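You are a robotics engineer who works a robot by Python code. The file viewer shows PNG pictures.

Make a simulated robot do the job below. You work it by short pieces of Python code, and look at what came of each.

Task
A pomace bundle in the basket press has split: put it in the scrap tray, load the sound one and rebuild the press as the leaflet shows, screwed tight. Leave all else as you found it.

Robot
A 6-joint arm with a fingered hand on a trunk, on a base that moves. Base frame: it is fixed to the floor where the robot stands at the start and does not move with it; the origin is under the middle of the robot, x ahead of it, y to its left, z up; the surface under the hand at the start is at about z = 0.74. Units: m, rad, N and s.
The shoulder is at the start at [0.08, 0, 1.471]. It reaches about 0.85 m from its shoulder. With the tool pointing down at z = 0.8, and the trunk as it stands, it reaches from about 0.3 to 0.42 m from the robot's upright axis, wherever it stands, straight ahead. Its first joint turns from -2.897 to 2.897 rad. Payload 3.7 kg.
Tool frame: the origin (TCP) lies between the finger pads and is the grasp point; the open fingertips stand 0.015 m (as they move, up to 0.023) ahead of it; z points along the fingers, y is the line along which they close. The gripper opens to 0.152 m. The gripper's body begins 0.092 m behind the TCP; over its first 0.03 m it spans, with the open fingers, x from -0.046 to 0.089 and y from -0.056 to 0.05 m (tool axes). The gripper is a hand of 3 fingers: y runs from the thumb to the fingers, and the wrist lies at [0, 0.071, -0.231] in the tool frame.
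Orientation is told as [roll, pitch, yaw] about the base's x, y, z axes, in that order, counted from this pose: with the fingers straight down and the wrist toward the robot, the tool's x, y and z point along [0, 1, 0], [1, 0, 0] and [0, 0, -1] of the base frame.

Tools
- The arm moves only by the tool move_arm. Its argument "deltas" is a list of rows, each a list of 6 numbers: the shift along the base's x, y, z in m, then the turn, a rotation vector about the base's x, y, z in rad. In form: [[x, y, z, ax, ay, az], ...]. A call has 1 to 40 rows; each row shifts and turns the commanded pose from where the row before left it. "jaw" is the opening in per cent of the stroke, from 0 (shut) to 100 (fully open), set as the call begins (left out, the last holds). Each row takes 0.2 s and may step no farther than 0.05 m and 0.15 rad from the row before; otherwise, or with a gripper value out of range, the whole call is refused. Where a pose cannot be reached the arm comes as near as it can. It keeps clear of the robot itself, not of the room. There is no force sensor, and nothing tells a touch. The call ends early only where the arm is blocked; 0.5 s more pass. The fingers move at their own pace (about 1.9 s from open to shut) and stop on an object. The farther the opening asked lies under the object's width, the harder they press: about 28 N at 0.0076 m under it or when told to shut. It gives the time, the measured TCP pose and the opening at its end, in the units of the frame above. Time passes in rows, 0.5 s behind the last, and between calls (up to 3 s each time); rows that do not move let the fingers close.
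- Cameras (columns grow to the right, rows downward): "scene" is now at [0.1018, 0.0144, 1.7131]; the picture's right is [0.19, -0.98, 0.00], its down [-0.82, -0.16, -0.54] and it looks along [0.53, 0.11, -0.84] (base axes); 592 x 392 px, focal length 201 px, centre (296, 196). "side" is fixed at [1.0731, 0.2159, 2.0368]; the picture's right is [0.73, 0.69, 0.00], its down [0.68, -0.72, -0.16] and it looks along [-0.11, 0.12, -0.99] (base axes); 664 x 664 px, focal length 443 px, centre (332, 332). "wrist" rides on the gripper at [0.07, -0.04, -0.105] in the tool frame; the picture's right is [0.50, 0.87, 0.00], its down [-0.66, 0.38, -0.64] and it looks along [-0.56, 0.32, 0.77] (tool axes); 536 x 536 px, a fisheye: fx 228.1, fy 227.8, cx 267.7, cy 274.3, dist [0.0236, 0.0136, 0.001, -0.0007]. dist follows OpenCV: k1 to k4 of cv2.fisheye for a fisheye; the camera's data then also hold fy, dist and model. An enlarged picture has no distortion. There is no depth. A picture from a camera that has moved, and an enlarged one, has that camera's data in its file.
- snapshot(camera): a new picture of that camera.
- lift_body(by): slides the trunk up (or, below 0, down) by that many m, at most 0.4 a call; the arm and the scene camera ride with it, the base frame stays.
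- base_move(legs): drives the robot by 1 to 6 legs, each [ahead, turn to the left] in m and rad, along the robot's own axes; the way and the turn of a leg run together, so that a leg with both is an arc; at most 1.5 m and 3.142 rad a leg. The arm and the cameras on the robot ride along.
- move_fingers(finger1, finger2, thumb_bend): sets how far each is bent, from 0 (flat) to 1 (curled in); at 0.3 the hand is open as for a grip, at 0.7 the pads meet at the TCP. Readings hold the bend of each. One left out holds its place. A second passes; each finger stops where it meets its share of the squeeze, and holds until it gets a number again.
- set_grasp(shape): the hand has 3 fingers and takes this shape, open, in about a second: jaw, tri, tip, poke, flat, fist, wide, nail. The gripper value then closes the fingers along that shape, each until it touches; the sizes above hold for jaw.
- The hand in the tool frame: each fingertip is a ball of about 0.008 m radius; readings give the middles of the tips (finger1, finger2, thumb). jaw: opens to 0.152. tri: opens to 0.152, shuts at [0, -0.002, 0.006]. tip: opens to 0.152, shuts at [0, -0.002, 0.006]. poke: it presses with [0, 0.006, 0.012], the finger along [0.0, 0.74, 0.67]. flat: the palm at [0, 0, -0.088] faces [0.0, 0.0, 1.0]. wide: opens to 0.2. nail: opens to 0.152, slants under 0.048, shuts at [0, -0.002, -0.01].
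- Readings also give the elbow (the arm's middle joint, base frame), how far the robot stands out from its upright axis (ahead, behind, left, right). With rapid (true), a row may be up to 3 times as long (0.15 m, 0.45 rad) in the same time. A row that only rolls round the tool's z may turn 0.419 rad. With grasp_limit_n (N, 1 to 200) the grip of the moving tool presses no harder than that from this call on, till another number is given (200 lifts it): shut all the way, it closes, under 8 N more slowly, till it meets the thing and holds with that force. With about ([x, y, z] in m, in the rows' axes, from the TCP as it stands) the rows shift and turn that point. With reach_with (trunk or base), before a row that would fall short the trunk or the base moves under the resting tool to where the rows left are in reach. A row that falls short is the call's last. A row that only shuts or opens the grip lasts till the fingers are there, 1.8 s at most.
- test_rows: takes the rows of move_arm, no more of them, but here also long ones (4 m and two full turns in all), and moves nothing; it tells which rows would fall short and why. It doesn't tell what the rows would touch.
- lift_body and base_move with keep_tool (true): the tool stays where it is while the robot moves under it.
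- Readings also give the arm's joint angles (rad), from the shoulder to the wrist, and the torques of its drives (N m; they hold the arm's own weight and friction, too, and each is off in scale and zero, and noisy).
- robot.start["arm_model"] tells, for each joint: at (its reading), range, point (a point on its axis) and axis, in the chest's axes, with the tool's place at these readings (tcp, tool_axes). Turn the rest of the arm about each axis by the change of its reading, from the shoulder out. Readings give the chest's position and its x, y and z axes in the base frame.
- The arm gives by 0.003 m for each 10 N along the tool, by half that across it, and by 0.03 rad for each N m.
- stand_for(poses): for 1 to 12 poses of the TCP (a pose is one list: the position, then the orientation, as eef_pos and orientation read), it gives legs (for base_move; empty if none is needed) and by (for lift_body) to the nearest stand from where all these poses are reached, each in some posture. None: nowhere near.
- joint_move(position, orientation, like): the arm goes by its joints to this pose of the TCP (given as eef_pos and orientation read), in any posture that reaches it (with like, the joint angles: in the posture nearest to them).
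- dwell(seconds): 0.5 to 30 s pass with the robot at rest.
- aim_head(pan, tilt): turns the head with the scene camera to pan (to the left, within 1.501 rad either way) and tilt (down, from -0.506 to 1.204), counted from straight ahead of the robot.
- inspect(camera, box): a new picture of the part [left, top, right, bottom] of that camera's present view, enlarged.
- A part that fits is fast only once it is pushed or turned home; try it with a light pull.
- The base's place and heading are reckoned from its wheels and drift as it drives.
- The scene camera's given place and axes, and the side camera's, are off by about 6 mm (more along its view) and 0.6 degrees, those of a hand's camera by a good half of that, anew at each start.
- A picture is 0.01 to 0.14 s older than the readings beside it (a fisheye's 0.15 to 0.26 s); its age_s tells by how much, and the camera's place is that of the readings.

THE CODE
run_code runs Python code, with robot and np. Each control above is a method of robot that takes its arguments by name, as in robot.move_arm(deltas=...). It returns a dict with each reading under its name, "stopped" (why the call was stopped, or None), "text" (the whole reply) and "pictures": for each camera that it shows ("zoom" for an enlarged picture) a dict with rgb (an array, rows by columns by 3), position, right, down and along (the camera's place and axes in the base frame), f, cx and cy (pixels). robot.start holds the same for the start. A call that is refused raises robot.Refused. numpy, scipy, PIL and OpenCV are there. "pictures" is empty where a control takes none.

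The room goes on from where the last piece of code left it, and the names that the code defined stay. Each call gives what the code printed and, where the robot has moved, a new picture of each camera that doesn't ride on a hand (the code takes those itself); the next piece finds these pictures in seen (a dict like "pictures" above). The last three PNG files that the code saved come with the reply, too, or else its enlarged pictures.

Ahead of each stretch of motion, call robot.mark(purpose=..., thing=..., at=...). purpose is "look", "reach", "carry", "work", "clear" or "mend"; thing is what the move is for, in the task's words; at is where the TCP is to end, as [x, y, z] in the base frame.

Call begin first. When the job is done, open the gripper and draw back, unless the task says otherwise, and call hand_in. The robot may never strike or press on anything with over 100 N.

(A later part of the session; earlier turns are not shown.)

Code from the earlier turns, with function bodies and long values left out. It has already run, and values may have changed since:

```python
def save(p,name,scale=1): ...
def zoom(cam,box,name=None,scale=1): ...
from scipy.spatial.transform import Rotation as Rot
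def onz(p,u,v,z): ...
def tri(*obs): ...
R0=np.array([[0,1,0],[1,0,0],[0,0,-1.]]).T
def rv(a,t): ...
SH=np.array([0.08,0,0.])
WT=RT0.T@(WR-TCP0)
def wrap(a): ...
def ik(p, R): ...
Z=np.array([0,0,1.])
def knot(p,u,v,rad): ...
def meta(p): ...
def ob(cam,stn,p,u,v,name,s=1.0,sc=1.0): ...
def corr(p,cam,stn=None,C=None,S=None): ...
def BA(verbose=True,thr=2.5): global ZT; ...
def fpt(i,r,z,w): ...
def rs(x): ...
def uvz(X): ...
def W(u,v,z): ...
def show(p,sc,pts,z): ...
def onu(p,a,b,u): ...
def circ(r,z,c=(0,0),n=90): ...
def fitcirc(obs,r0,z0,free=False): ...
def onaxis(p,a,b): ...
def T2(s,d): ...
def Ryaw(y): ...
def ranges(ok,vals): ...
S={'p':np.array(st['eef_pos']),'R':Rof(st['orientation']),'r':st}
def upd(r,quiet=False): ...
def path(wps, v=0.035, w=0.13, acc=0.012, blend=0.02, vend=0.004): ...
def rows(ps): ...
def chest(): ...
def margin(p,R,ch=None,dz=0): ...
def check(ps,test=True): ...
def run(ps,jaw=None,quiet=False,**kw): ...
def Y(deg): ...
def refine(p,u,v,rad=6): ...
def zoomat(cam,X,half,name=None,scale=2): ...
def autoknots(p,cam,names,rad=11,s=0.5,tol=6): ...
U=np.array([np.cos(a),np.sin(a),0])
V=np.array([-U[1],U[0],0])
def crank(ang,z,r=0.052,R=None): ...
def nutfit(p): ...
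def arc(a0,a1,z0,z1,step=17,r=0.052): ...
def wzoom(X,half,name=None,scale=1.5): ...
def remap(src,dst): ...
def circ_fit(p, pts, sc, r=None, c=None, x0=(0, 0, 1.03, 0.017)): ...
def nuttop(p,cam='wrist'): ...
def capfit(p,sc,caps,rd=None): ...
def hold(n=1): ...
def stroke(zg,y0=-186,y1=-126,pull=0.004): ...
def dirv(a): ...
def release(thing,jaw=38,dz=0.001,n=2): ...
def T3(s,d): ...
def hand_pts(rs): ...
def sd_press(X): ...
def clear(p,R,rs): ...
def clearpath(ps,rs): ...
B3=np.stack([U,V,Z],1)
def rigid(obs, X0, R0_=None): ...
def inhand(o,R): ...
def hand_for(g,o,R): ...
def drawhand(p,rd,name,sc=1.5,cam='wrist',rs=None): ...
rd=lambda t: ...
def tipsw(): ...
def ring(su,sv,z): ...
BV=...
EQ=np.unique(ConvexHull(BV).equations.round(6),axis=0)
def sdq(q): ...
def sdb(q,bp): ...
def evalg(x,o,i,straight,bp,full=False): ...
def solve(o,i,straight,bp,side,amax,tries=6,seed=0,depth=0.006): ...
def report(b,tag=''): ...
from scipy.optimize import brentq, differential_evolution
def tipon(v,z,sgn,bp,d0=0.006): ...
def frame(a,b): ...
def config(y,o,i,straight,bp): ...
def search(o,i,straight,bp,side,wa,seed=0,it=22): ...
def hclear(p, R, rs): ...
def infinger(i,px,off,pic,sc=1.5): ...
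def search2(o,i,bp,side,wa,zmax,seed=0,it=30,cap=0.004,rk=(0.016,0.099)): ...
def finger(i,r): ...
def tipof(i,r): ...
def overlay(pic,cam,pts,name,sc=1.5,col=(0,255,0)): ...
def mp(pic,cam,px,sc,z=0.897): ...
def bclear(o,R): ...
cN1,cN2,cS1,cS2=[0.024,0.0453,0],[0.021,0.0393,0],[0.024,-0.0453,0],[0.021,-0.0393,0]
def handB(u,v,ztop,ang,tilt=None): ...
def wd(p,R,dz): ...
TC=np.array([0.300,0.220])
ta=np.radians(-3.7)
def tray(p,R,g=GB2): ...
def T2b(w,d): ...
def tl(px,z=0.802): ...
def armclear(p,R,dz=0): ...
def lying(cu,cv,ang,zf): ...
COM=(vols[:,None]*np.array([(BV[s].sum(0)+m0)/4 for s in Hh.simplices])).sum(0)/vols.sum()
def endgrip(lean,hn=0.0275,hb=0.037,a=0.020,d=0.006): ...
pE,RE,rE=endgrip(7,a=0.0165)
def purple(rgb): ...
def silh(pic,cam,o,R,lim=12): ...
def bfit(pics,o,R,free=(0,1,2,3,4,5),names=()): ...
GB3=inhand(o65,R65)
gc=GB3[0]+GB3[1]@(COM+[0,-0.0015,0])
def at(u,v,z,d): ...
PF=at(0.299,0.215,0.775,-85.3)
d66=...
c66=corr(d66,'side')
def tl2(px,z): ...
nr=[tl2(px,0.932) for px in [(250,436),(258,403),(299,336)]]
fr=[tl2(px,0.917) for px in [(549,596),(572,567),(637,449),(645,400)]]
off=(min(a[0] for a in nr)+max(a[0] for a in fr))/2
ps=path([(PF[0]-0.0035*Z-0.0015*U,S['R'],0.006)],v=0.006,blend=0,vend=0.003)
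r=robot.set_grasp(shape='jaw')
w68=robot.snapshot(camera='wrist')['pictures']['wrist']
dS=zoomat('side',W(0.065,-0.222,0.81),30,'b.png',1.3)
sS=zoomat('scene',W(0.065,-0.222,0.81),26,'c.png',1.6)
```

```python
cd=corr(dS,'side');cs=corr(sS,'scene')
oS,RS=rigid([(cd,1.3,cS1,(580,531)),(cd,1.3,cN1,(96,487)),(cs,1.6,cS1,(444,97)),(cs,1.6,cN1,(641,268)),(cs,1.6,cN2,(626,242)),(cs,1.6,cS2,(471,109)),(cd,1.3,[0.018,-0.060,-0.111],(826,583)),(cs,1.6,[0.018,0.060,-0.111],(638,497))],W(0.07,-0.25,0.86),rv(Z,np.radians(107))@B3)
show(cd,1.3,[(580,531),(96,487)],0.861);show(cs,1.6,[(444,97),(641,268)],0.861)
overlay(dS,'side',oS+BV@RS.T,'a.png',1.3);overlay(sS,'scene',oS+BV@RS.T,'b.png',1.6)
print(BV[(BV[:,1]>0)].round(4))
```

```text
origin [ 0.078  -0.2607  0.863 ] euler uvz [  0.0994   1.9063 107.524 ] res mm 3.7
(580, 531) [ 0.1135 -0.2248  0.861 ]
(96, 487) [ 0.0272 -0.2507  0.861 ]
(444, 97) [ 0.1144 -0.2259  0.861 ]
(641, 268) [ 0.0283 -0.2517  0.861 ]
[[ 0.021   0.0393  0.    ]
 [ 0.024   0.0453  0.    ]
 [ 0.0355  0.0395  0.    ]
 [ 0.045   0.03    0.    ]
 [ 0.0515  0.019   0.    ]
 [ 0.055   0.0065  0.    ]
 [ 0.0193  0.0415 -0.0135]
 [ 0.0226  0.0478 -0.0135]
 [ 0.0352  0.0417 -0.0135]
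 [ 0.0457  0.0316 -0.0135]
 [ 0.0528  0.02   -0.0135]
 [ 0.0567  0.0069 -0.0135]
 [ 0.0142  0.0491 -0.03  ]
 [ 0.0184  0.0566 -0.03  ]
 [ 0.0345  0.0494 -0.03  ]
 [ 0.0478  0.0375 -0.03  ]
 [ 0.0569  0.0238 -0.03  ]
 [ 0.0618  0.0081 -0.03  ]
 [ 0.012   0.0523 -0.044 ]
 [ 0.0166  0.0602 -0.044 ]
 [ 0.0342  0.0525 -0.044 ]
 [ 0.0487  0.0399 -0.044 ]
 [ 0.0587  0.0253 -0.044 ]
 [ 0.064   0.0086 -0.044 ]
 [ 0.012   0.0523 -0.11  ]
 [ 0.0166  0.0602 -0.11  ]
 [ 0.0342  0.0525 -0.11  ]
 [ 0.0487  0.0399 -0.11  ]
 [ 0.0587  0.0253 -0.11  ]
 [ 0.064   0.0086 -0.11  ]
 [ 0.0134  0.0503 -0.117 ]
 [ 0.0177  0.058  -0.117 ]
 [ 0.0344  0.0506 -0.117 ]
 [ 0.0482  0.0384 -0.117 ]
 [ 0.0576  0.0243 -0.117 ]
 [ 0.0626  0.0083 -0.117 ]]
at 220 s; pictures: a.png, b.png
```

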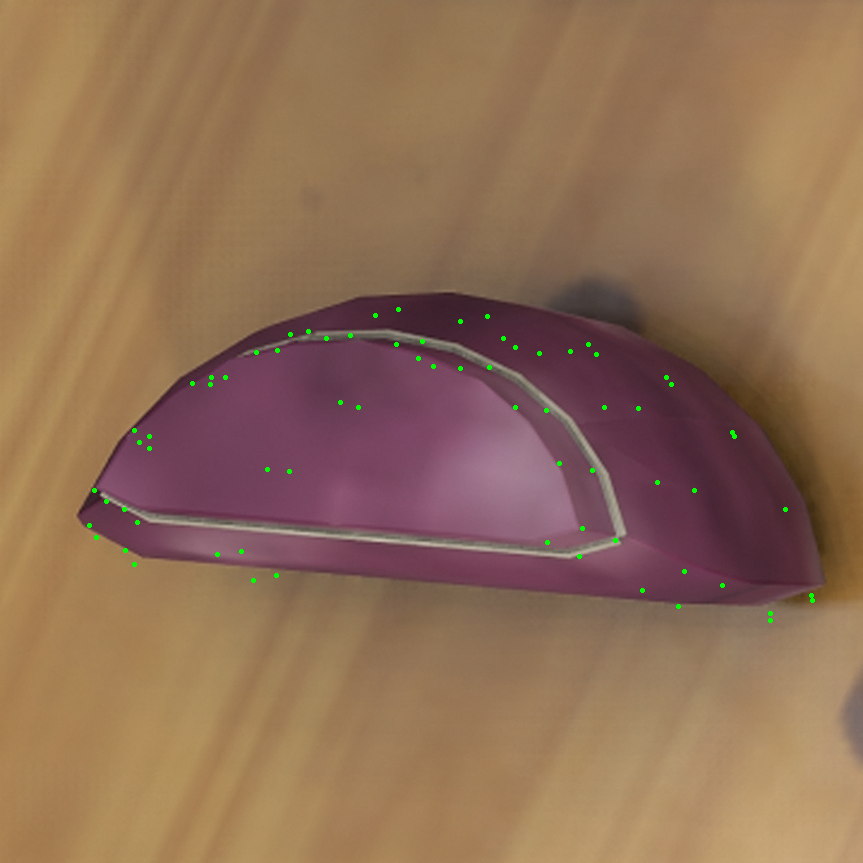

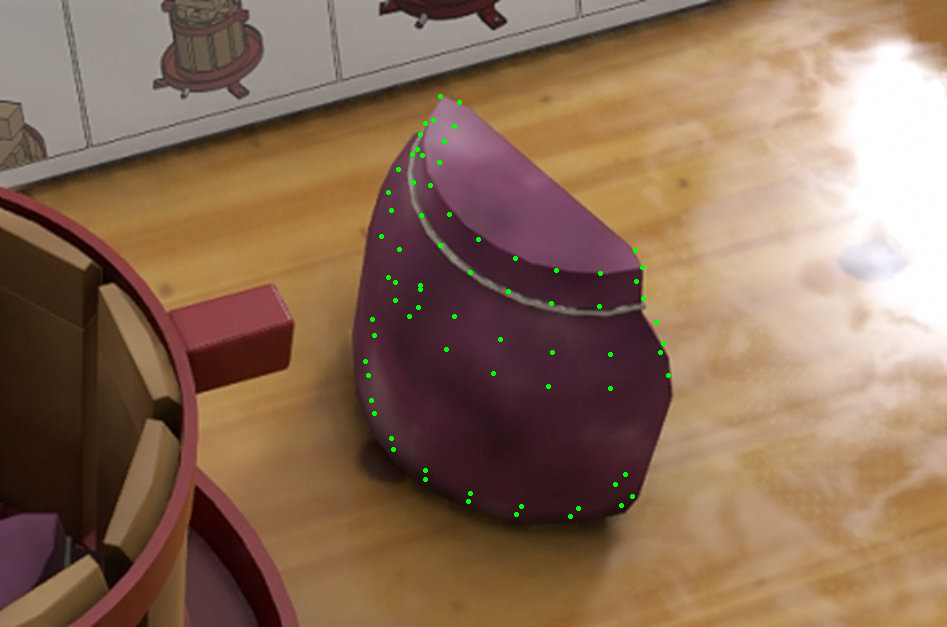

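```python
RS=rv(Z,np.radians(106.7))@B3;oS=W(0.0778,-0.2613,0.861)
def sdb0(q): return (q@EQ[:,:3].T+EQ[:,3]).max(1)
def grip3(lean,ldir,dyaw,dep,v0=0.0):
    # hand pose in the bundle's frame, fingers closing with equal radius as far as possible
    ax=np.array([-np.sin(np.radians(ldir)),np.cos(np.radians(ldir)),0]);Rq=rv(ax,np.radians(lean))@rv(Z,np.radians(-180+dyaw))@R0
    def rr(p): return [brentq(lambda r:sdb0((p+Rq@tipof(i,r))[None])[0]-0.007,0.005,0.075) for i in range(3)]
    x=brentq(lambda x:(lambda r:r[2]-(r[0]+r[1])/2)(rr(np.array([x,v0,-dep+0.006]))),0.024,0.036);p=np.array([x,v0,-dep+0.006]);r=rr(p)
    return p,Rq,np.array(r),np.array([p+Rq@tipof(i,r[i]) for i in range(3)])
def wdist(p,R,dz=0):
    c,A=chest();return np.linalg.norm(A.T@(p-c-[0,0,dz])+A.T@R@WT-SH).round(3)
for a in [(0,0,0,0.01),(11,36,0,0.013),(12,45,0,0.0135),(13,55,0,0.014),(10,40,-8,0.013),(11,50,-8,0.013)]:
    p,Rq,r,T_=grip3(*a);P=(oS+RS@p,RS@Rq)
    lim=None
    for top in np.arange(0.96,0.89,-0.001):
        c=hclear(W(-0.002,0,top)+B3@p,B3@Rq,r)
        if c[:3].min()<0.0005 or c[3].min()<0.001: lim=top+0.001;break
    print(a,'r',r.round(3),'tips',T_.round(3).tolist(),'wrist',wdist(*P),wdist(*P,-0.04),'m',round(margin(*P)[1],2),'lowest top',round(lim,3),c.min(1).round(3),'press m',round(margin(W(0,0,1.06)+B3@p,B3@Rq,dz=0.3)[1],2),margin(W(0,0,0.94)+B3@p,B3@Rq,dz=0.3)[0][6].round(2))
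```

```text
(0, 0, 0, 0.01) r [0.035 0.035 0.035] tips [[0.012, -0.031, -0.01], [0.012, 0.031, -0.01], [0.064, 0.0, -0.01]] wrist 0.646 0.642 m -9 lowest top 0.936 [0.016 0.016 0.003 0.001] press m 0.13 2.77
(11, 36, 0, 0.013) r [0.036 0.038 0.037] tips [[0.012, -0.031, -0.007], [0.011, 0.032, -0.014], [0.066, -0.001, -0.019]] wrist 0.6 0.596 m -0.13 lowest top 0.945 [0.017 0.017 0.    0.011] press m 0.13 2.85
(12, 45, 0, 0.0135) r [0.036 0.039 0.037] tips [[0.012, -0.031, -0.006], [0.01, 0.032, -0.015], [0.066, -0.001, -0.019]] wrist 0.598 0.594 m -0.14 lowest top 0.945 [0.015 0.017 0.    0.011] press m 0.14 2.86
(13, 55, 0, 0.014) r [0.035 0.039 0.037] tips [[0.012, -0.031, -0.006], [0.01, 0.032, -0.018], [0.066, -0.002, -0.019]] wrist 0.598 0.593 m -0.14 lowest top 0.945 [0.011 0.017 0.    0.01 ] press m 0.15 2.87
(10, 40, -8, 0.013) r [0.028 0.049 0.038] tips [[0.012, -0.022, -0.008], [0.01, 0.044, -0.016], [0.066, -0.006, -0.017]] wrist 0.6 0.596 m -0.09 lowest top 0.946 [0.008 0.016 0.    0.011] press m 0.01 3.01
(11, 50, -8, 0.013) r [0.027 0.049 0.038] tips [[0.012, -0.022, -0.008], [0.01, 0.044, -0.017], [0.066, -0.006, -0.017]] wrist 0.599 0.595 m -0.1 lowest top 0.946 [0.007 0.015 0.    0.011] press m 0.02 3.02
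at 220 s; pictures: none, as the robot has not moved
```

```python
p,Rq,r,T_=grip3(11,36,0,0.013);P=(oS+RS@p,RS@Rq)
for dz in (-0.04,0,0.02,0.04): print(dz,margin(*P,dz=dz),wdist(*P,dz))
for lean,ld,dep in [(14,36,0.015),(17,36,0.016),(14,20,0.014)]:
    p,Rq,r,T_=grip3(lean,ld,0,dep);P=(oS+RS@p,RS@Rq);print(lean,ld,T_[:,2].round(3),[(round(float(margin(*P,dz=dz)[1]),2),float(wdist(*P,dz))) for dz in (0,0.03,0.06,0.09,0.12)])
print(robot.stand_for(poses=[list(map(float,np.r_[oS+RS@grip3(0,0,0,0.01)[0],Rot.from_matrix(RS@grip3(0,0,0,0.01)[1]@R0.T).as_euler('xyz')]))])['text'])
```

```text
-0.04 (array([ 1.1851,  1.2395,  0.    ,  0.618 ,  0.4586, -2.2358,  0.7268]), np.float64(-0.22866008707066676)) 0.596
0 (array([ 1.185 ,  1.2055,  0.    ,  0.5426,  0.4255, -2.137 ,  0.6696]), np.float64(-0.12983823982466847)) 0.6
0.02 (array([ 1.185 ,  1.204 ,  0.    ,  0.4703,  0.4079, -2.0694,  0.6349]), np.float64(-0.062307091420459315)) 0.603
0.04 (array([ 1.185 ,  1.2362,  0.    ,  0.3214,  0.3864, -1.9617,  0.5849]), np.float64(0.04540245062379844)) 0.606
14 36 [-0.007 -0.016 -0.022] [(-0.18, 0.588), (-0.1, 0.592), (-0.0, 0.599), (0.17, 0.606), (-9.0, 0.615)]
17 36 [-0.006 -0.017 -0.025] [(-0.21, 0.575), (-0.13, 0.58), (-0.05, 0.587), (0.06, 0.594), (0.21, 0.604)]
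14 20 [-0.007 -0.012 -0.022] [(-0.19, 0.588), (-0.1, 0.592), (-0.0, 0.598), (0.16, 0.606), (-9.0, 0.615)]
legs: [[0.0, 1.374], [-0.3824, 0.0], [0.0, -1.897]]
by: 0.2
at 220 s; pictures: scene, side
```

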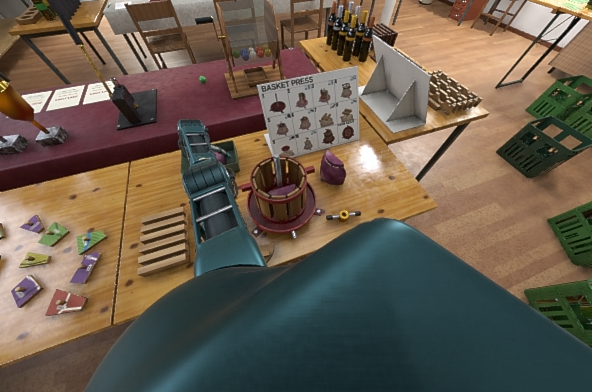

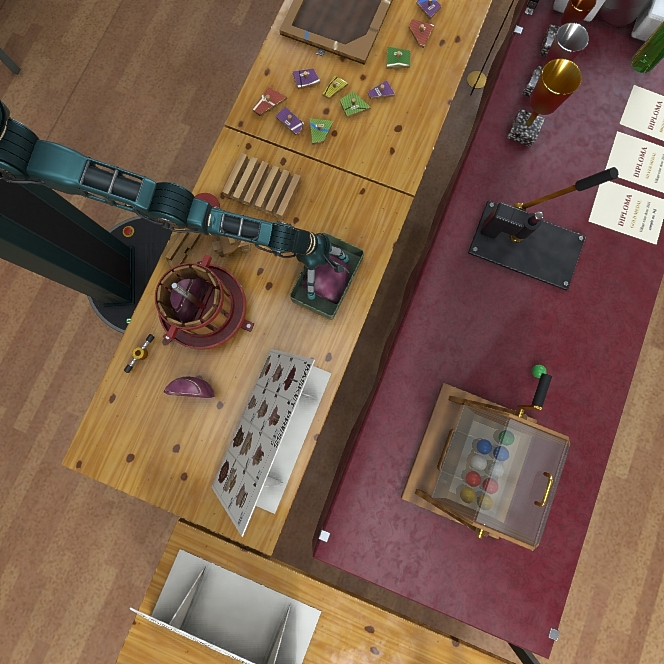

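```python
def gripA(dep=0.012):
    Rq=rv(Z,np.radians(-240))@R0
    def rr(p): return [brentq(lambda r:sdb0((p+Rq@tipof(i,r))[None])[0]-0.007,0.005,0.075) for i in range(3)]
    x=brentq(lambda x:(lambda r:r[0]-(r[2]+r[1])/2)(rr(np.array([x,0,-dep+0.006]))),0.036,0.048);p=np.array([x,0,-dep+0.006]);r=rr(p)
    return p,Rq,np.array(r),np.array([p+Rq@tipof(i,r[i]) for i in range(3)])
pa,Ra,ra,Ta=gripA();print(pa,ra,Ta)
pb,Rb3,rb,Tb=grip3(0,0,0,0.0105)
def bund(u,v,ang,top=0.861): R=rv(Z,np.radians(ang))@B3;return W(u,v,top)-R@np.array([0.034,0,0]),R
PA=(oS+RS@pa,RS@Ra);o2,R2_=bund(0.042,-0.226,40);PA2=(o2+R2_@pa,R2_@Ra);PB=(o2+R2_@pb,R2_@Rb3)
for dz in (0.08,0.1,0.12):
    print(dz,[(round(float(margin(*P,dz=dz)[1]),2),float(wdist(*P,dz))) for P in (PA,(PA[0]+0.04*Z,PA[1]),PA2,PB,(PB[0]+0.025*Z,PB[1]))])
print(armclear(*PA,dz=0.1),armclear(*PA2,dz=0.1),armclear(*PB,dz=0.1),sep='\n')
p=robot.snapshot(camera='scene')['pictures']['scene'];c=corr(p,'scene');p2=robot.snapshot(camera='side')['pictures']['side'];c2=corr(p2,'side')
print('leaflet corners',[ (uvz(X).round(3),e) for X,e in [tri((c,261,80),(c2,313,360)),tri((c,272,163),(c2,271,350)),tri((c,358,67),(c2,243,534))]])
```

```text
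[ 0.0425  0.     -0.006 ] [0.0314 0.0314 0.0314] [[ 0.0111 -0.     -0.012 ]
 [ 0.0583  0.0272 -0.012 ]
 [ 0.0583 -0.0272 -0.012 ]]
0.08 [(0.34, 0.591), (0.23, 0.581), (0.19, 0.518), (0.28, 0.57), (0.23, 0.564)]
0.1 [(0.4, 0.597), (0.28, 0.586), (0.21, 0.524), (0.34, 0.576), (0.27, 0.569)]
0.12 [(0.42, 0.603), (0.34, 0.591), (0.22, 0.532), (0.39, 0.583), (0.32, 0.575)]
{'m': 0.4, 'cl': array([0.147, 0.154, 0.155]), 'el': array([-0.171, -0.089,  1.113]), 'wr': array([ 0.017, -0.272,  1.086]), 'q': array([ 1.23,  1.  ,  0.  ,  0.6 ,  0.7 , -1.6 ,  1.58])}
{'m': 0.21, 'cl': array([0.115, 0.098, 0.099]), 'el': array([-0.211, -0.03 ,  1.02 ]), 'wr': array([-0.018, -0.197,  1.085]), 'q': array([ 1.17,  0.66,  0.  ,  1.3 ,  0.24, -1.3 ,  2.79])}
{'m': 0.34, 'cl': array([0.152, 0.136, 0.137]), 'el': array([-0.196, -0.082,  1.075]), 'wr': array([-0.016, -0.275,  1.087]), 'q': array([ 1.27,  0.87,  0.  ,  0.88,  0.7 , -1.67,  1.73])}
leaflet corners [(array([ 0.374, -0.049,  1.029]), [0.0065, 0.0065]), (array([ 0.229, -0.033,  0.742]), [0.0084, 0.0084]), (array([ 0.375, -0.459,  1.007]), [0.0029, 0.0029])]
at 220 s; pictures: none, as the robot has not moved
```

```python
r=robot.lift_body(by=0.10);S['p']=S['p']+[0,0,0.10];upd(r)
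robot.mark(purpose='reach',thing='sound pomace bundle',at=list(map(float,PA[0])))
ps=path([(W(0.195,0.11,0.955),Y(-140)),(W(0.165,-0.05,0.965),Y(-138)),(W(0.085,-0.20,0.925),PA[1]),(PA[0]+0.032*Z,PA[1],0.02)],v=0.042,blend=0.03);check(ps,False)
print(np.min([hclear(p,R,[0.07]*3).min(0) for p,R in ps],0).round(3),np.min([armclear(p,R)['cl'] for p,R in ps],0))
if min(margin(*a)[1] for a in ps)>0.05 and np.min([armclear(p,R)['cl'] for p,R in ps])>0.03:
    run(ps,jaw=48);print(tipsw())
    w69=robot.snapshot(camera='wrist')['pictures']['wrist'];overlay(w69,'wrist',oS+BV[:12]@RS.T,'a.png',1.6)
    d69=zoomat('side',W(0.29,0.215,0.78),55,'b.png',1.3)
```

```text
t 221.2 stop None uvz [0.2613 0.2304 0.8801] err [ 0.0009 -0.0001 -0.002 ] [ 0.003   0.0013 -0.0026] w 0.1511 bend [0.3, 0.3, 0.3] chest 1.2663 
 q [0.312, 1.122, 0.0, 0.429, 0.34, -0.911, 2.393] tq [0.68, 22.75, -0.09, 7.17, 0.05, 0.33, -0.11]
17 rows; margins [0.57 0.57 0.56 0.55 0.46 0.4  0.36 0.33 0.31 0.28 0.26 0.24 0.24 0.25 0.26 0.29 0.3 ]
[0.079 0.021 0.023 0.098] [0.065 0.102 0.105]
t 225.1 stop None uvz [ 0.0659 -0.2196  0.8843] err [-0.0001  0.001  -0.0027] [ 0.0057  0.0063 -0.0047] w 0.0734 bend [0.51, 0.51, 0.51] chest 1.2662 
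 q [1.227, 1.0, 0.0, 0.724, 0.709, -1.7, 1.665] tq [0.39, 19.94, -0.27, 6.36, 0.67, -0.07, -0.15]
[[ 0.0794 -0.2625  0.8785]
 [ 0.023  -0.2098  0.8789]
 [ 0.095  -0.1879  0.8785]]
at 225 s; pictures: scene, side, a.png, b.png
```

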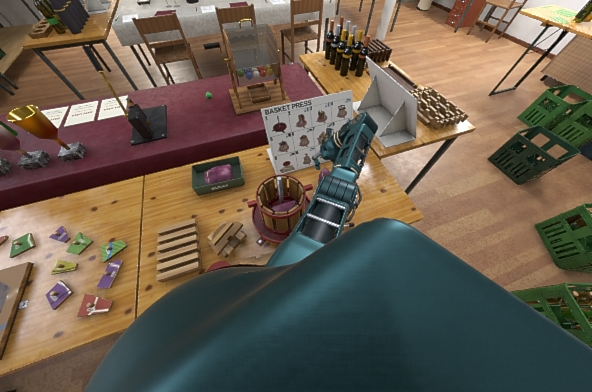

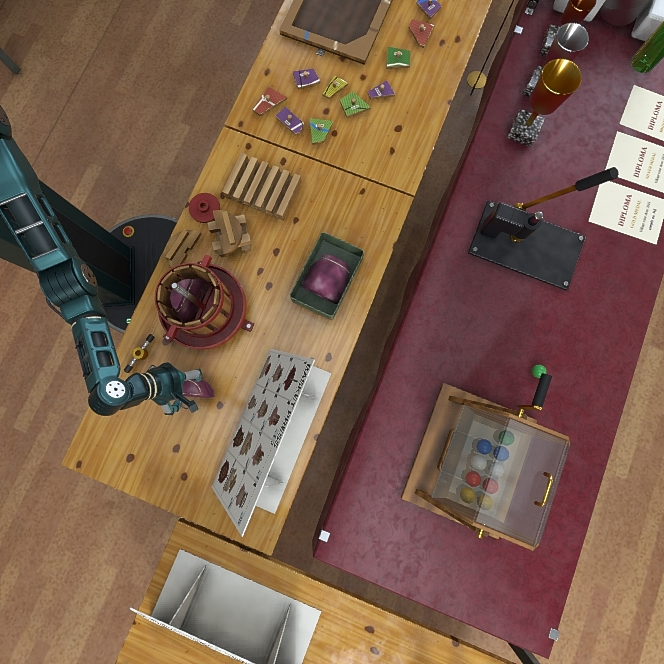

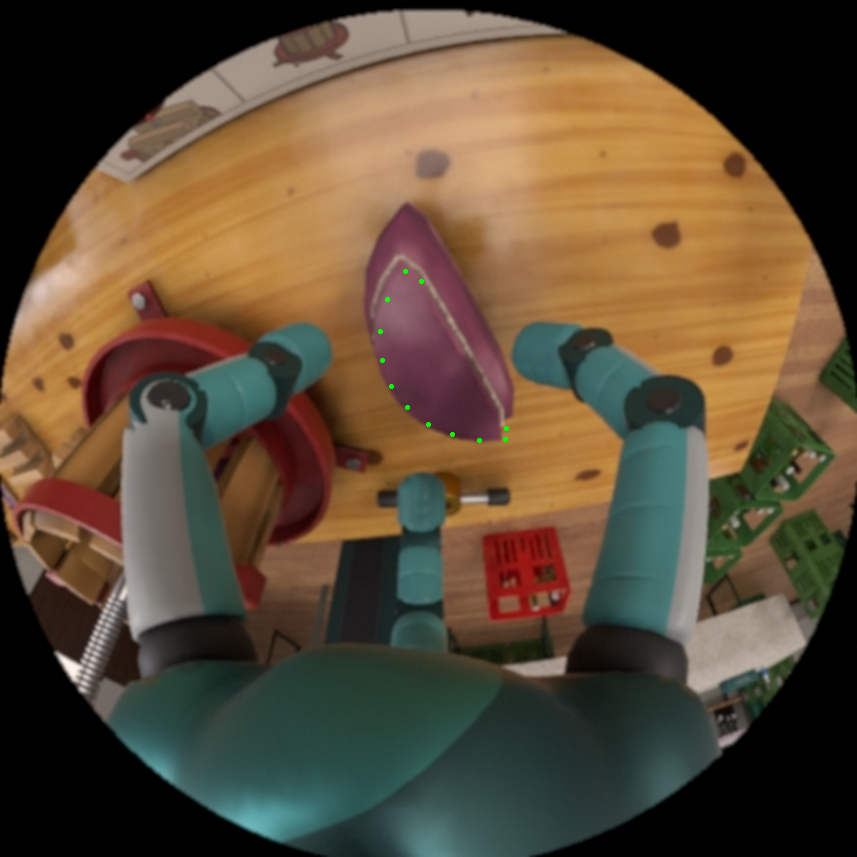

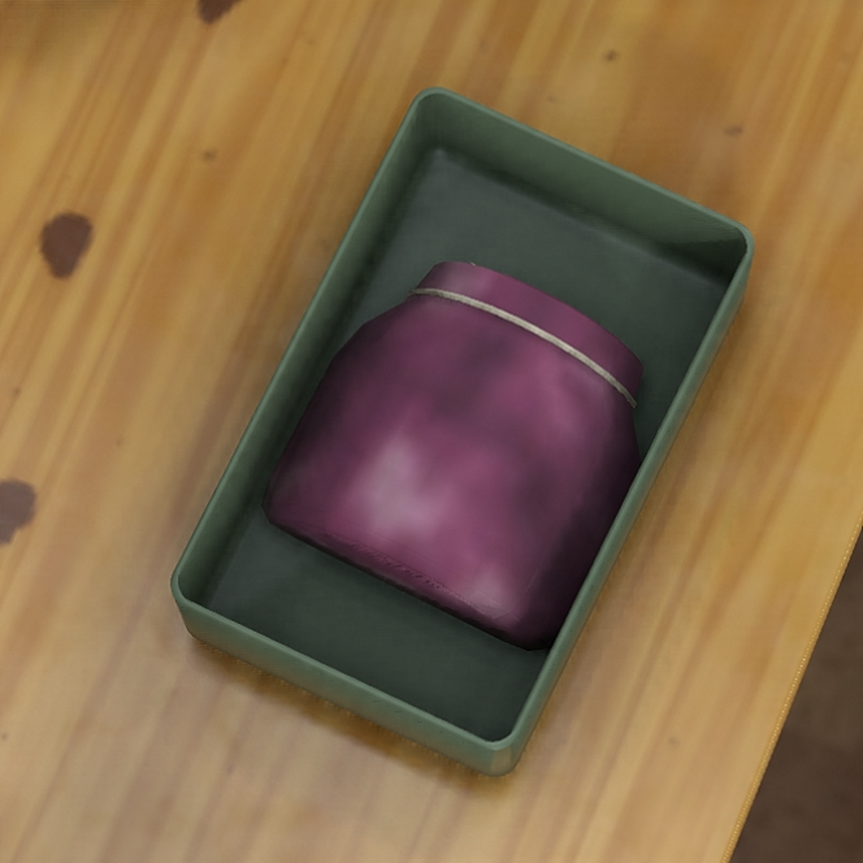

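```python
PAc=(PA[0]+0.002*Z+0.0005*V,PA[1])
ps=path([(*PAc,0.014)],v=0.014,blend=0);run(ps,jaw=42,quiet=True)
run(hold(3),jaw=0);print(S['r']['fingertips']);print(tipsw())
w70z=zoom('wrist',[170,120,370,320],'a.png',1.5)
d70=zoomat('side',W(0.065,-0.222,0.83),32,'b.png',1.3)
```

```text
t 228.5 stop None uvz [ 0.0669 -0.2187  0.8545] err [ 0.0007  0.0017 -0.0025] [ 0.0056  0.0032 -0.0037] w 0.0384 bend [0.61, 0.6, 0.61] chest 1.2662 
 q [1.223, 1.009, 0.0, 0.588, 0.702, -1.6, 1.585] tq [1.03, 21.38, 0.09, 6.71, 0.56, 0.02, -0.18]
[[0.0234, 0.0131, 0.0049], [-0.025, 0.0139, 0.0053], [-0.0006, -0.0235, 0.0058]]
[[ 0.0748 -0.2443  0.8494]
 [ 0.0392 -0.2116  0.8493]
 [ 0.0826 -0.2012  0.8488]]
at 229 s; pictures: scene, side, a.png, b.png
```

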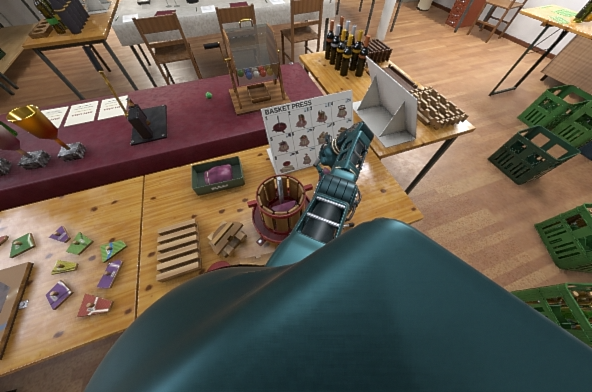

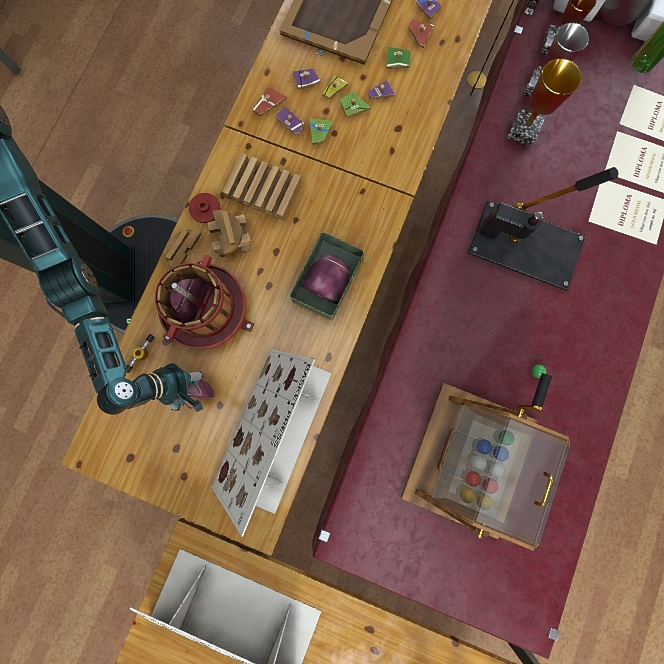

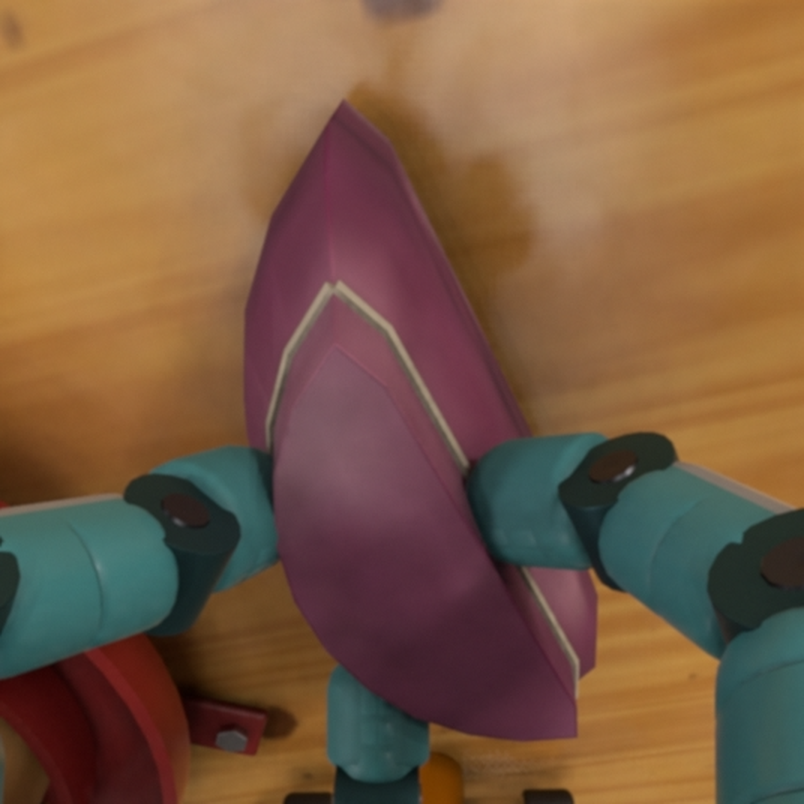

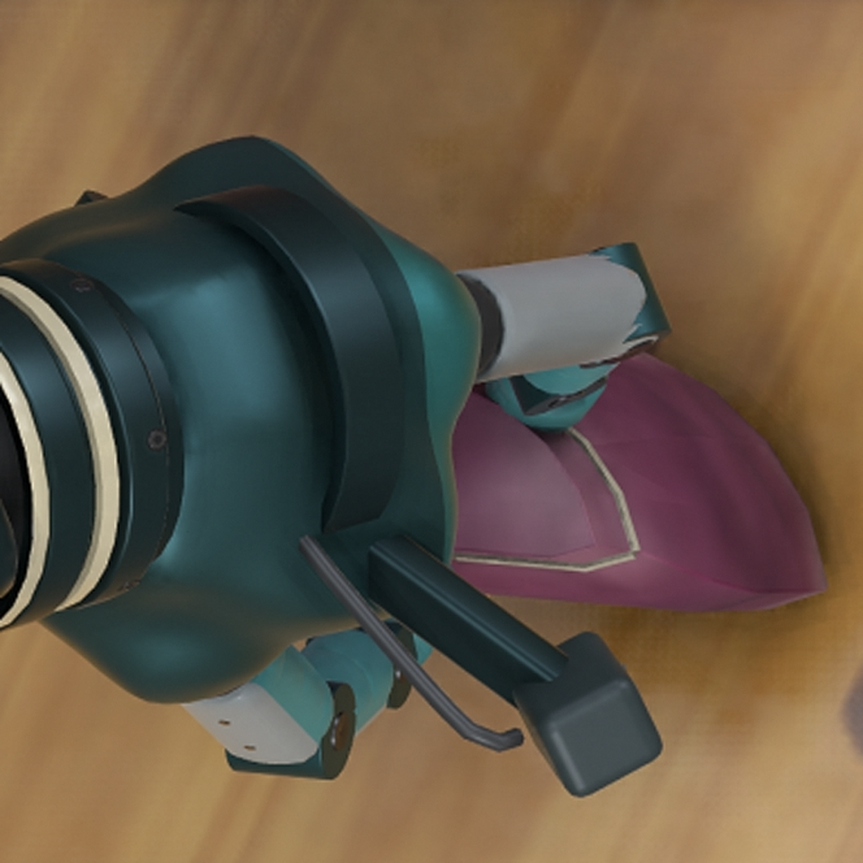

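```python
robot.mark(purpose='carry',thing='sound pomace bundle',at=list(map(float,PA2[0])))
PA2c=(PA2[0]+0.002*Z,PA2[1])
ps=path([(PAc[0]+0.012*Z,PAc[1],0.008),(PA2c[0]+0.012*Z,PA2c[1],0.025)],v=0.025,w=0.125,blend=0.005,acc=0.008);check(ps,False)
run(ps);print(S['r']['fingertips']);print(tipsw())
w71z=zoom('wrist',[170,120,370,320],'a.png',1.5)
d71=zoomat('side',W(0.045,-0.222,0.83),32,'b.png',1.3)
s71=zoomat('scene',W(0.045,-0.222,0.81),26,'c.png',1.6)
```

```text
13 rows; margins [0.37 0.35 0.37 0.4  0.43 0.47 0.51 0.55 0.55 0.43 0.32 0.24 0.2 ]
t 232.3 stop None uvz [ 0.0494 -0.2206  0.8669] err [ 0.0008  0.0003 -0.0021] [ 0.0061 -0.0038  0.0004] w 0.0377 bend [0.61, 0.6, 0.61] chest 1.2652 
 q [1.168, 0.67, 0.0, 1.337, 0.241, -1.344, 2.806] tq [0.83, 20.62, -0.2, 9.03, 0.33, 0.73, -0.15]
[[0.0234, 0.0131, 0.0049], [-0.0247, 0.0136, 0.005], [-0.0002, -0.023, 0.0047]]
[[ 0.0292 -0.2381  0.8618]
 [ 0.0451 -0.1927  0.862 ]
 [ 0.0712 -0.2282  0.8623]]
at 232 s; pictures: scene, side, a.png, b.png, c.png
```

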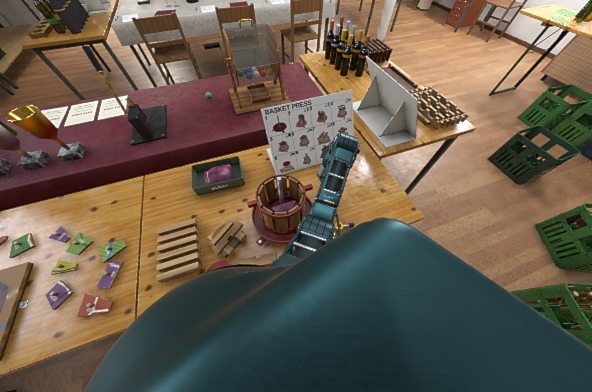

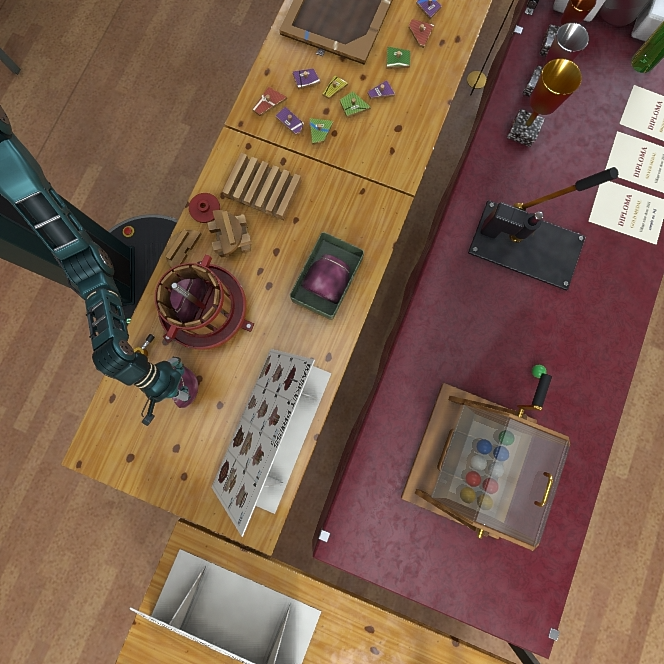

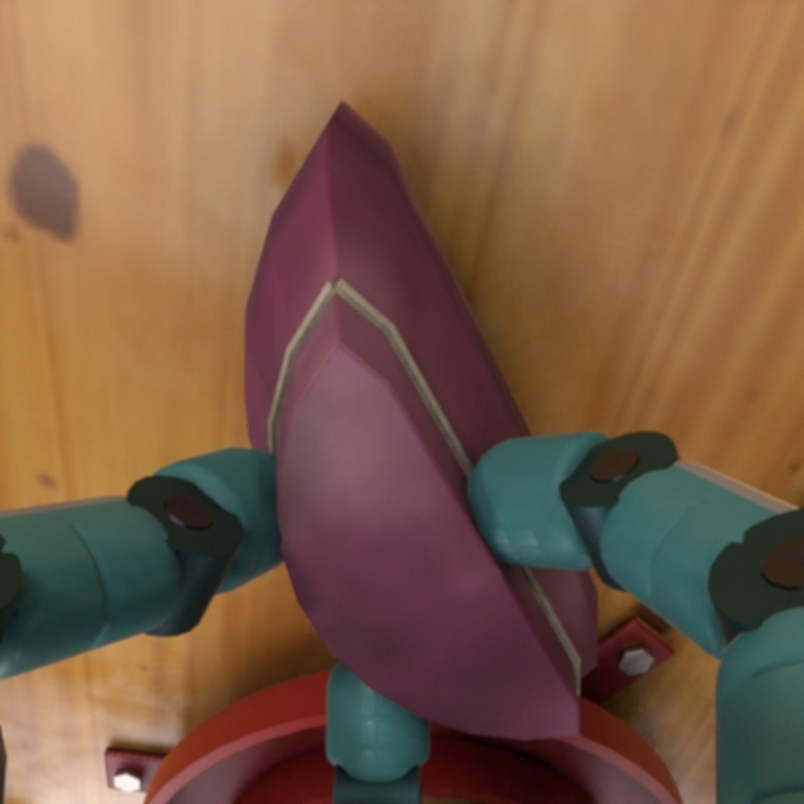

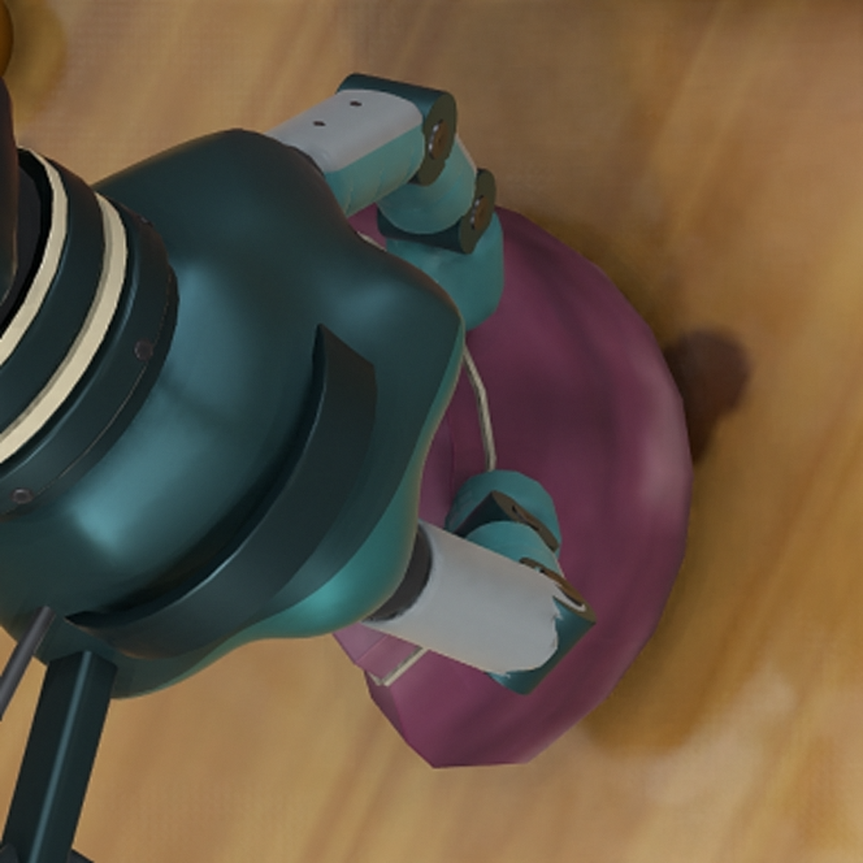

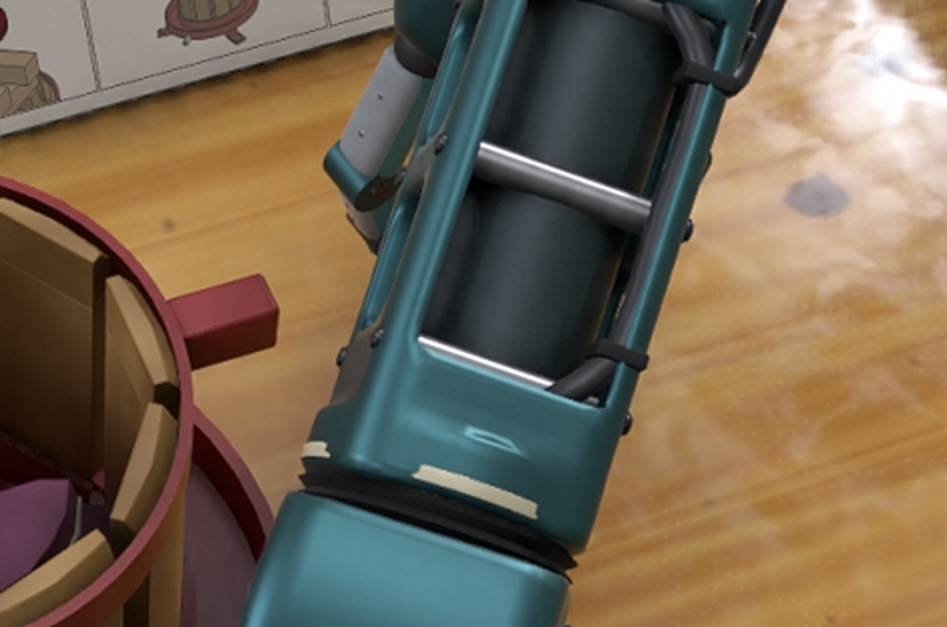

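```python
cw=corr(w71z,'wrist');cd=corr(d71,'side')
o71,R71=rigid([(cw,1.5,cS1,(339,343)),(cw,1.5,cS2,(387,383)),(cw,1.5,cN1,(580,735)),(cw,1.5,[0.0226,-0.0478,-0.0135],(336,284)),(cw,1.5,[0.0166,-0.0602,-0.11],(342,100)),(cd,1.3,[0.0226,-0.0478,-0.0135],(380,685))],o2+0.012*Z,R2_)
print(uvz(o2))
ang2=Rot.from_matrix(B3.T@R71).as_euler('xyz',degrees=True)[2]
cb_=uvz(o71+R71@np.array([0.034,0,-0.117]));print(cb_)
o2,R2_=bund(cb_[0],cb_[1],ang2)
pb=np.array([0.031,0,-0.0045]);PB=(o2+R2_@pb+0.002*Z,R2_@Rb3)
run(path([(PA2c[0]-0.0003*Z,PA2c[1],0.006)],v=0.006,blend=0,vend=0.003))
release('sound pomace bundle',jaw=44,dz=0.0,n=2)
robot.mark(purpose='reach',thing='sound pomace bundle',at=list(map(float,PB[0])))
ps=path([(PA2c[0]+0.028*Z,rv(Z,np.radians(6))@PA2c[1],0.02),(PB[0]+0.028*Z,PB[1])],v=0.025,w=0.135,blend=0.008);check(ps,False)
run(ps);print(tipsw())
w72z=zoom('wrist',[170,120,370,320]);overlay(w72z,'wrist',o2+BV[:24]@R2_.T,'a.png',1.5)
```

```text
origin [ 0.0154 -0.2467  0.8758] euler uvz [-1.922  -1.6796 40.3543] res mm 3.4
[ 0.016  -0.2479  0.861 ]
[ 0.0464 -0.2254  0.7599]
t 233.4 stop None uvz [ 0.0487 -0.219   0.8552] err [-0.0005  0.0015 -0.0015] [ 0.0061 -0.0028  0.0024] w 0.0377 bend [0.61, 0.6, 0.61] chest 1.2652 
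 q [1.166, 0.658, 0.0, 1.312, 0.244, -1.307, 2.798] tq [1.25, 21.68, -0.4, 8.79, 0.41, 0.8, -0.22]
10 rows; margins [0.24 0.3  0.43 0.53 0.48 0.43 0.38 0.33 0.29 0.27]
t 237.5 stop None uvz [ 0.0445 -0.2264  0.8852] err [-0.      0.001  -0.0013] [ 0.0058 -0.0019 -0.0029] w 0.0679 bend [0.53, 0.52, 0.52] chest 1.2658 
 q [1.264, 0.899, 0.0, 0.939, 0.716, -1.735, 1.791] tq [0.67, 20.84, -0.03, 6.06, 0.78, 0.07, -0.26]
[[ 0.0515 -0.267   0.8793]
 [ 0.0048 -0.2116  0.8784]
 [ 0.0762 -0.1994  0.8787]]
at 237 s; pictures: scene, side, a.png
```

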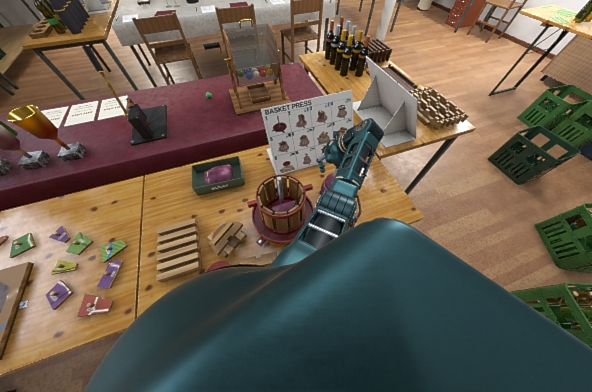

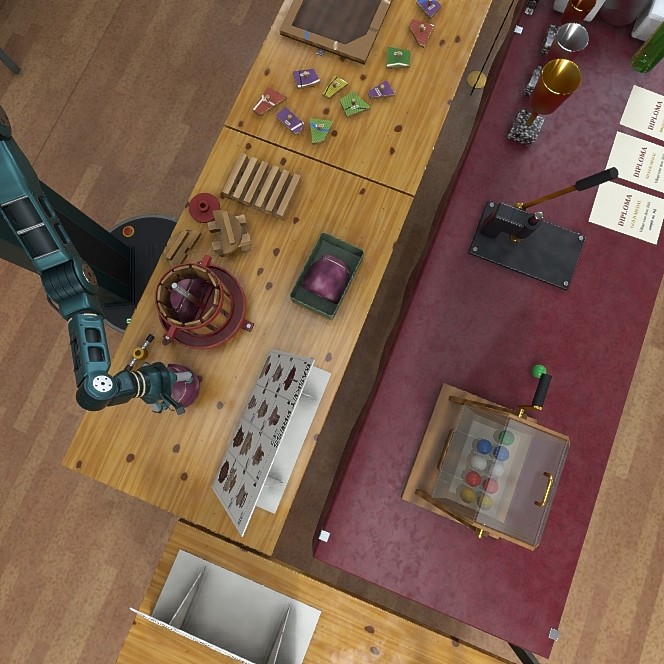

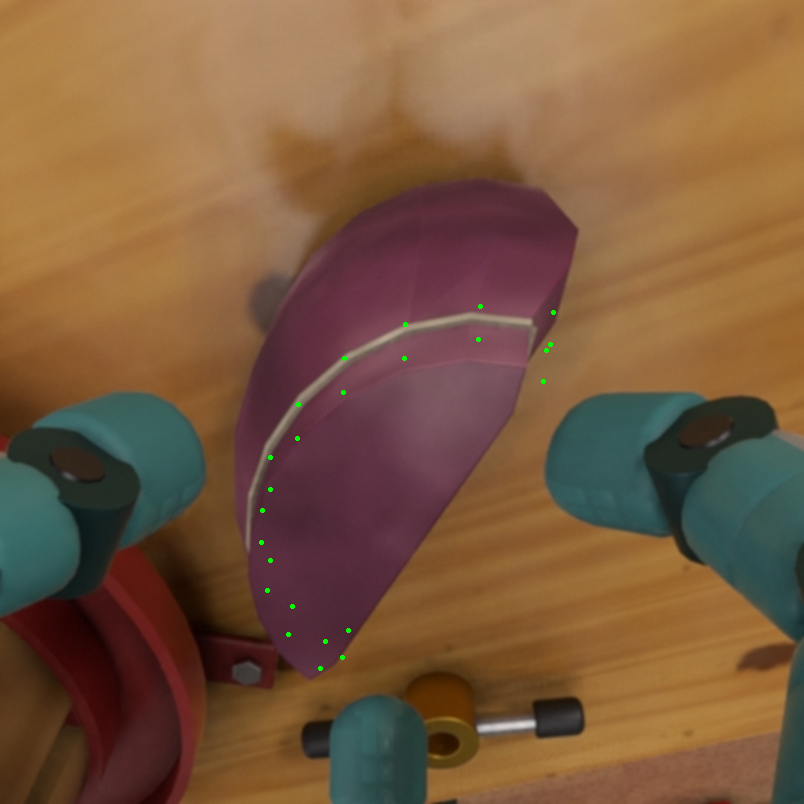

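```python
cw=corr(w72z,'wrist')
q=[onz(cw,a/1.5,b/1.5,0.8612) for a,b in [(528,366),(310,678),(513,413),(340,660)]];print([uvz(x) for x in q],np.linalg.norm(q[0]-q[1]))
yv=(q[1]-q[0]);ang2=np.degrees(np.arctan2(yv@V,yv@U))-90;R2_=rv(Z,np.radians(ang2))@B3;o2=(q[0]+q[1])/2-0.024*R2_[:,0];print(ang2,uvz(o2))
pb=np.array([0.031,0,-0.0035]);PB=(o2+R2_@pb+0.0015*Z-0.001*V,R2_@Rb3);print(uvz(PB[0]))
robot.mark(purpose='reach',thing='sound pomace bundle',at=list(map(float,PB[0])))
ps=path([(PB[0]+0.018*Z,PB[1],0.012),(*PB,0.012)],v=0.014,blend=0.004);run(ps,quiet=True)
run(hold(3),jaw=0);print(S['r']['fingertips']);print(tipsw())
w73z=zoom('wrist',[170,120,370,320],'a.png',1.5)
d73=zoomat('side',W(0.045,-0.222,0.83),32,'b.png',1.3)
```

```text
[array([ 0.0658, -0.2618,  0.8612]), array([ 0.0075, -0.1937,  0.8612]), array([ 0.0581, -0.2572,  0.8612]), array([ 0.0107, -0.203 ,  0.8612])] 0.08963970188833004
40.5482547487816 [ 0.0184 -0.2433  0.8612]
[ 0.042  -0.2242  0.8592]
t 240.6 stop None uvz [ 0.041  -0.2227  0.8585] err [-0.0014  0.001  -0.0007] [ 0.0054  0.0039 -0.0013] w 0.045 bend [0.64, 0.65, 0.57] chest 1.2658 
 q [1.262, 0.876, 0.0, 0.883, 0.703, -1.682, 1.742] tq [-0.41, 20.25, -0.31, 6.73, 1.32, 0.28, -0.2]
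[[0.0192, 0.0113, 0.0019], [-0.0175, 0.0098, 0.0027], [0.0004, -0.033, 0.006]]
[[ 0.0449 -0.2446  0.8565]
 [ 0.0222 -0.2157  0.8559]
 [ 0.0664 -0.2015  0.8526]]
at 241 s; pictures: scene, side, a.png, b.png
```

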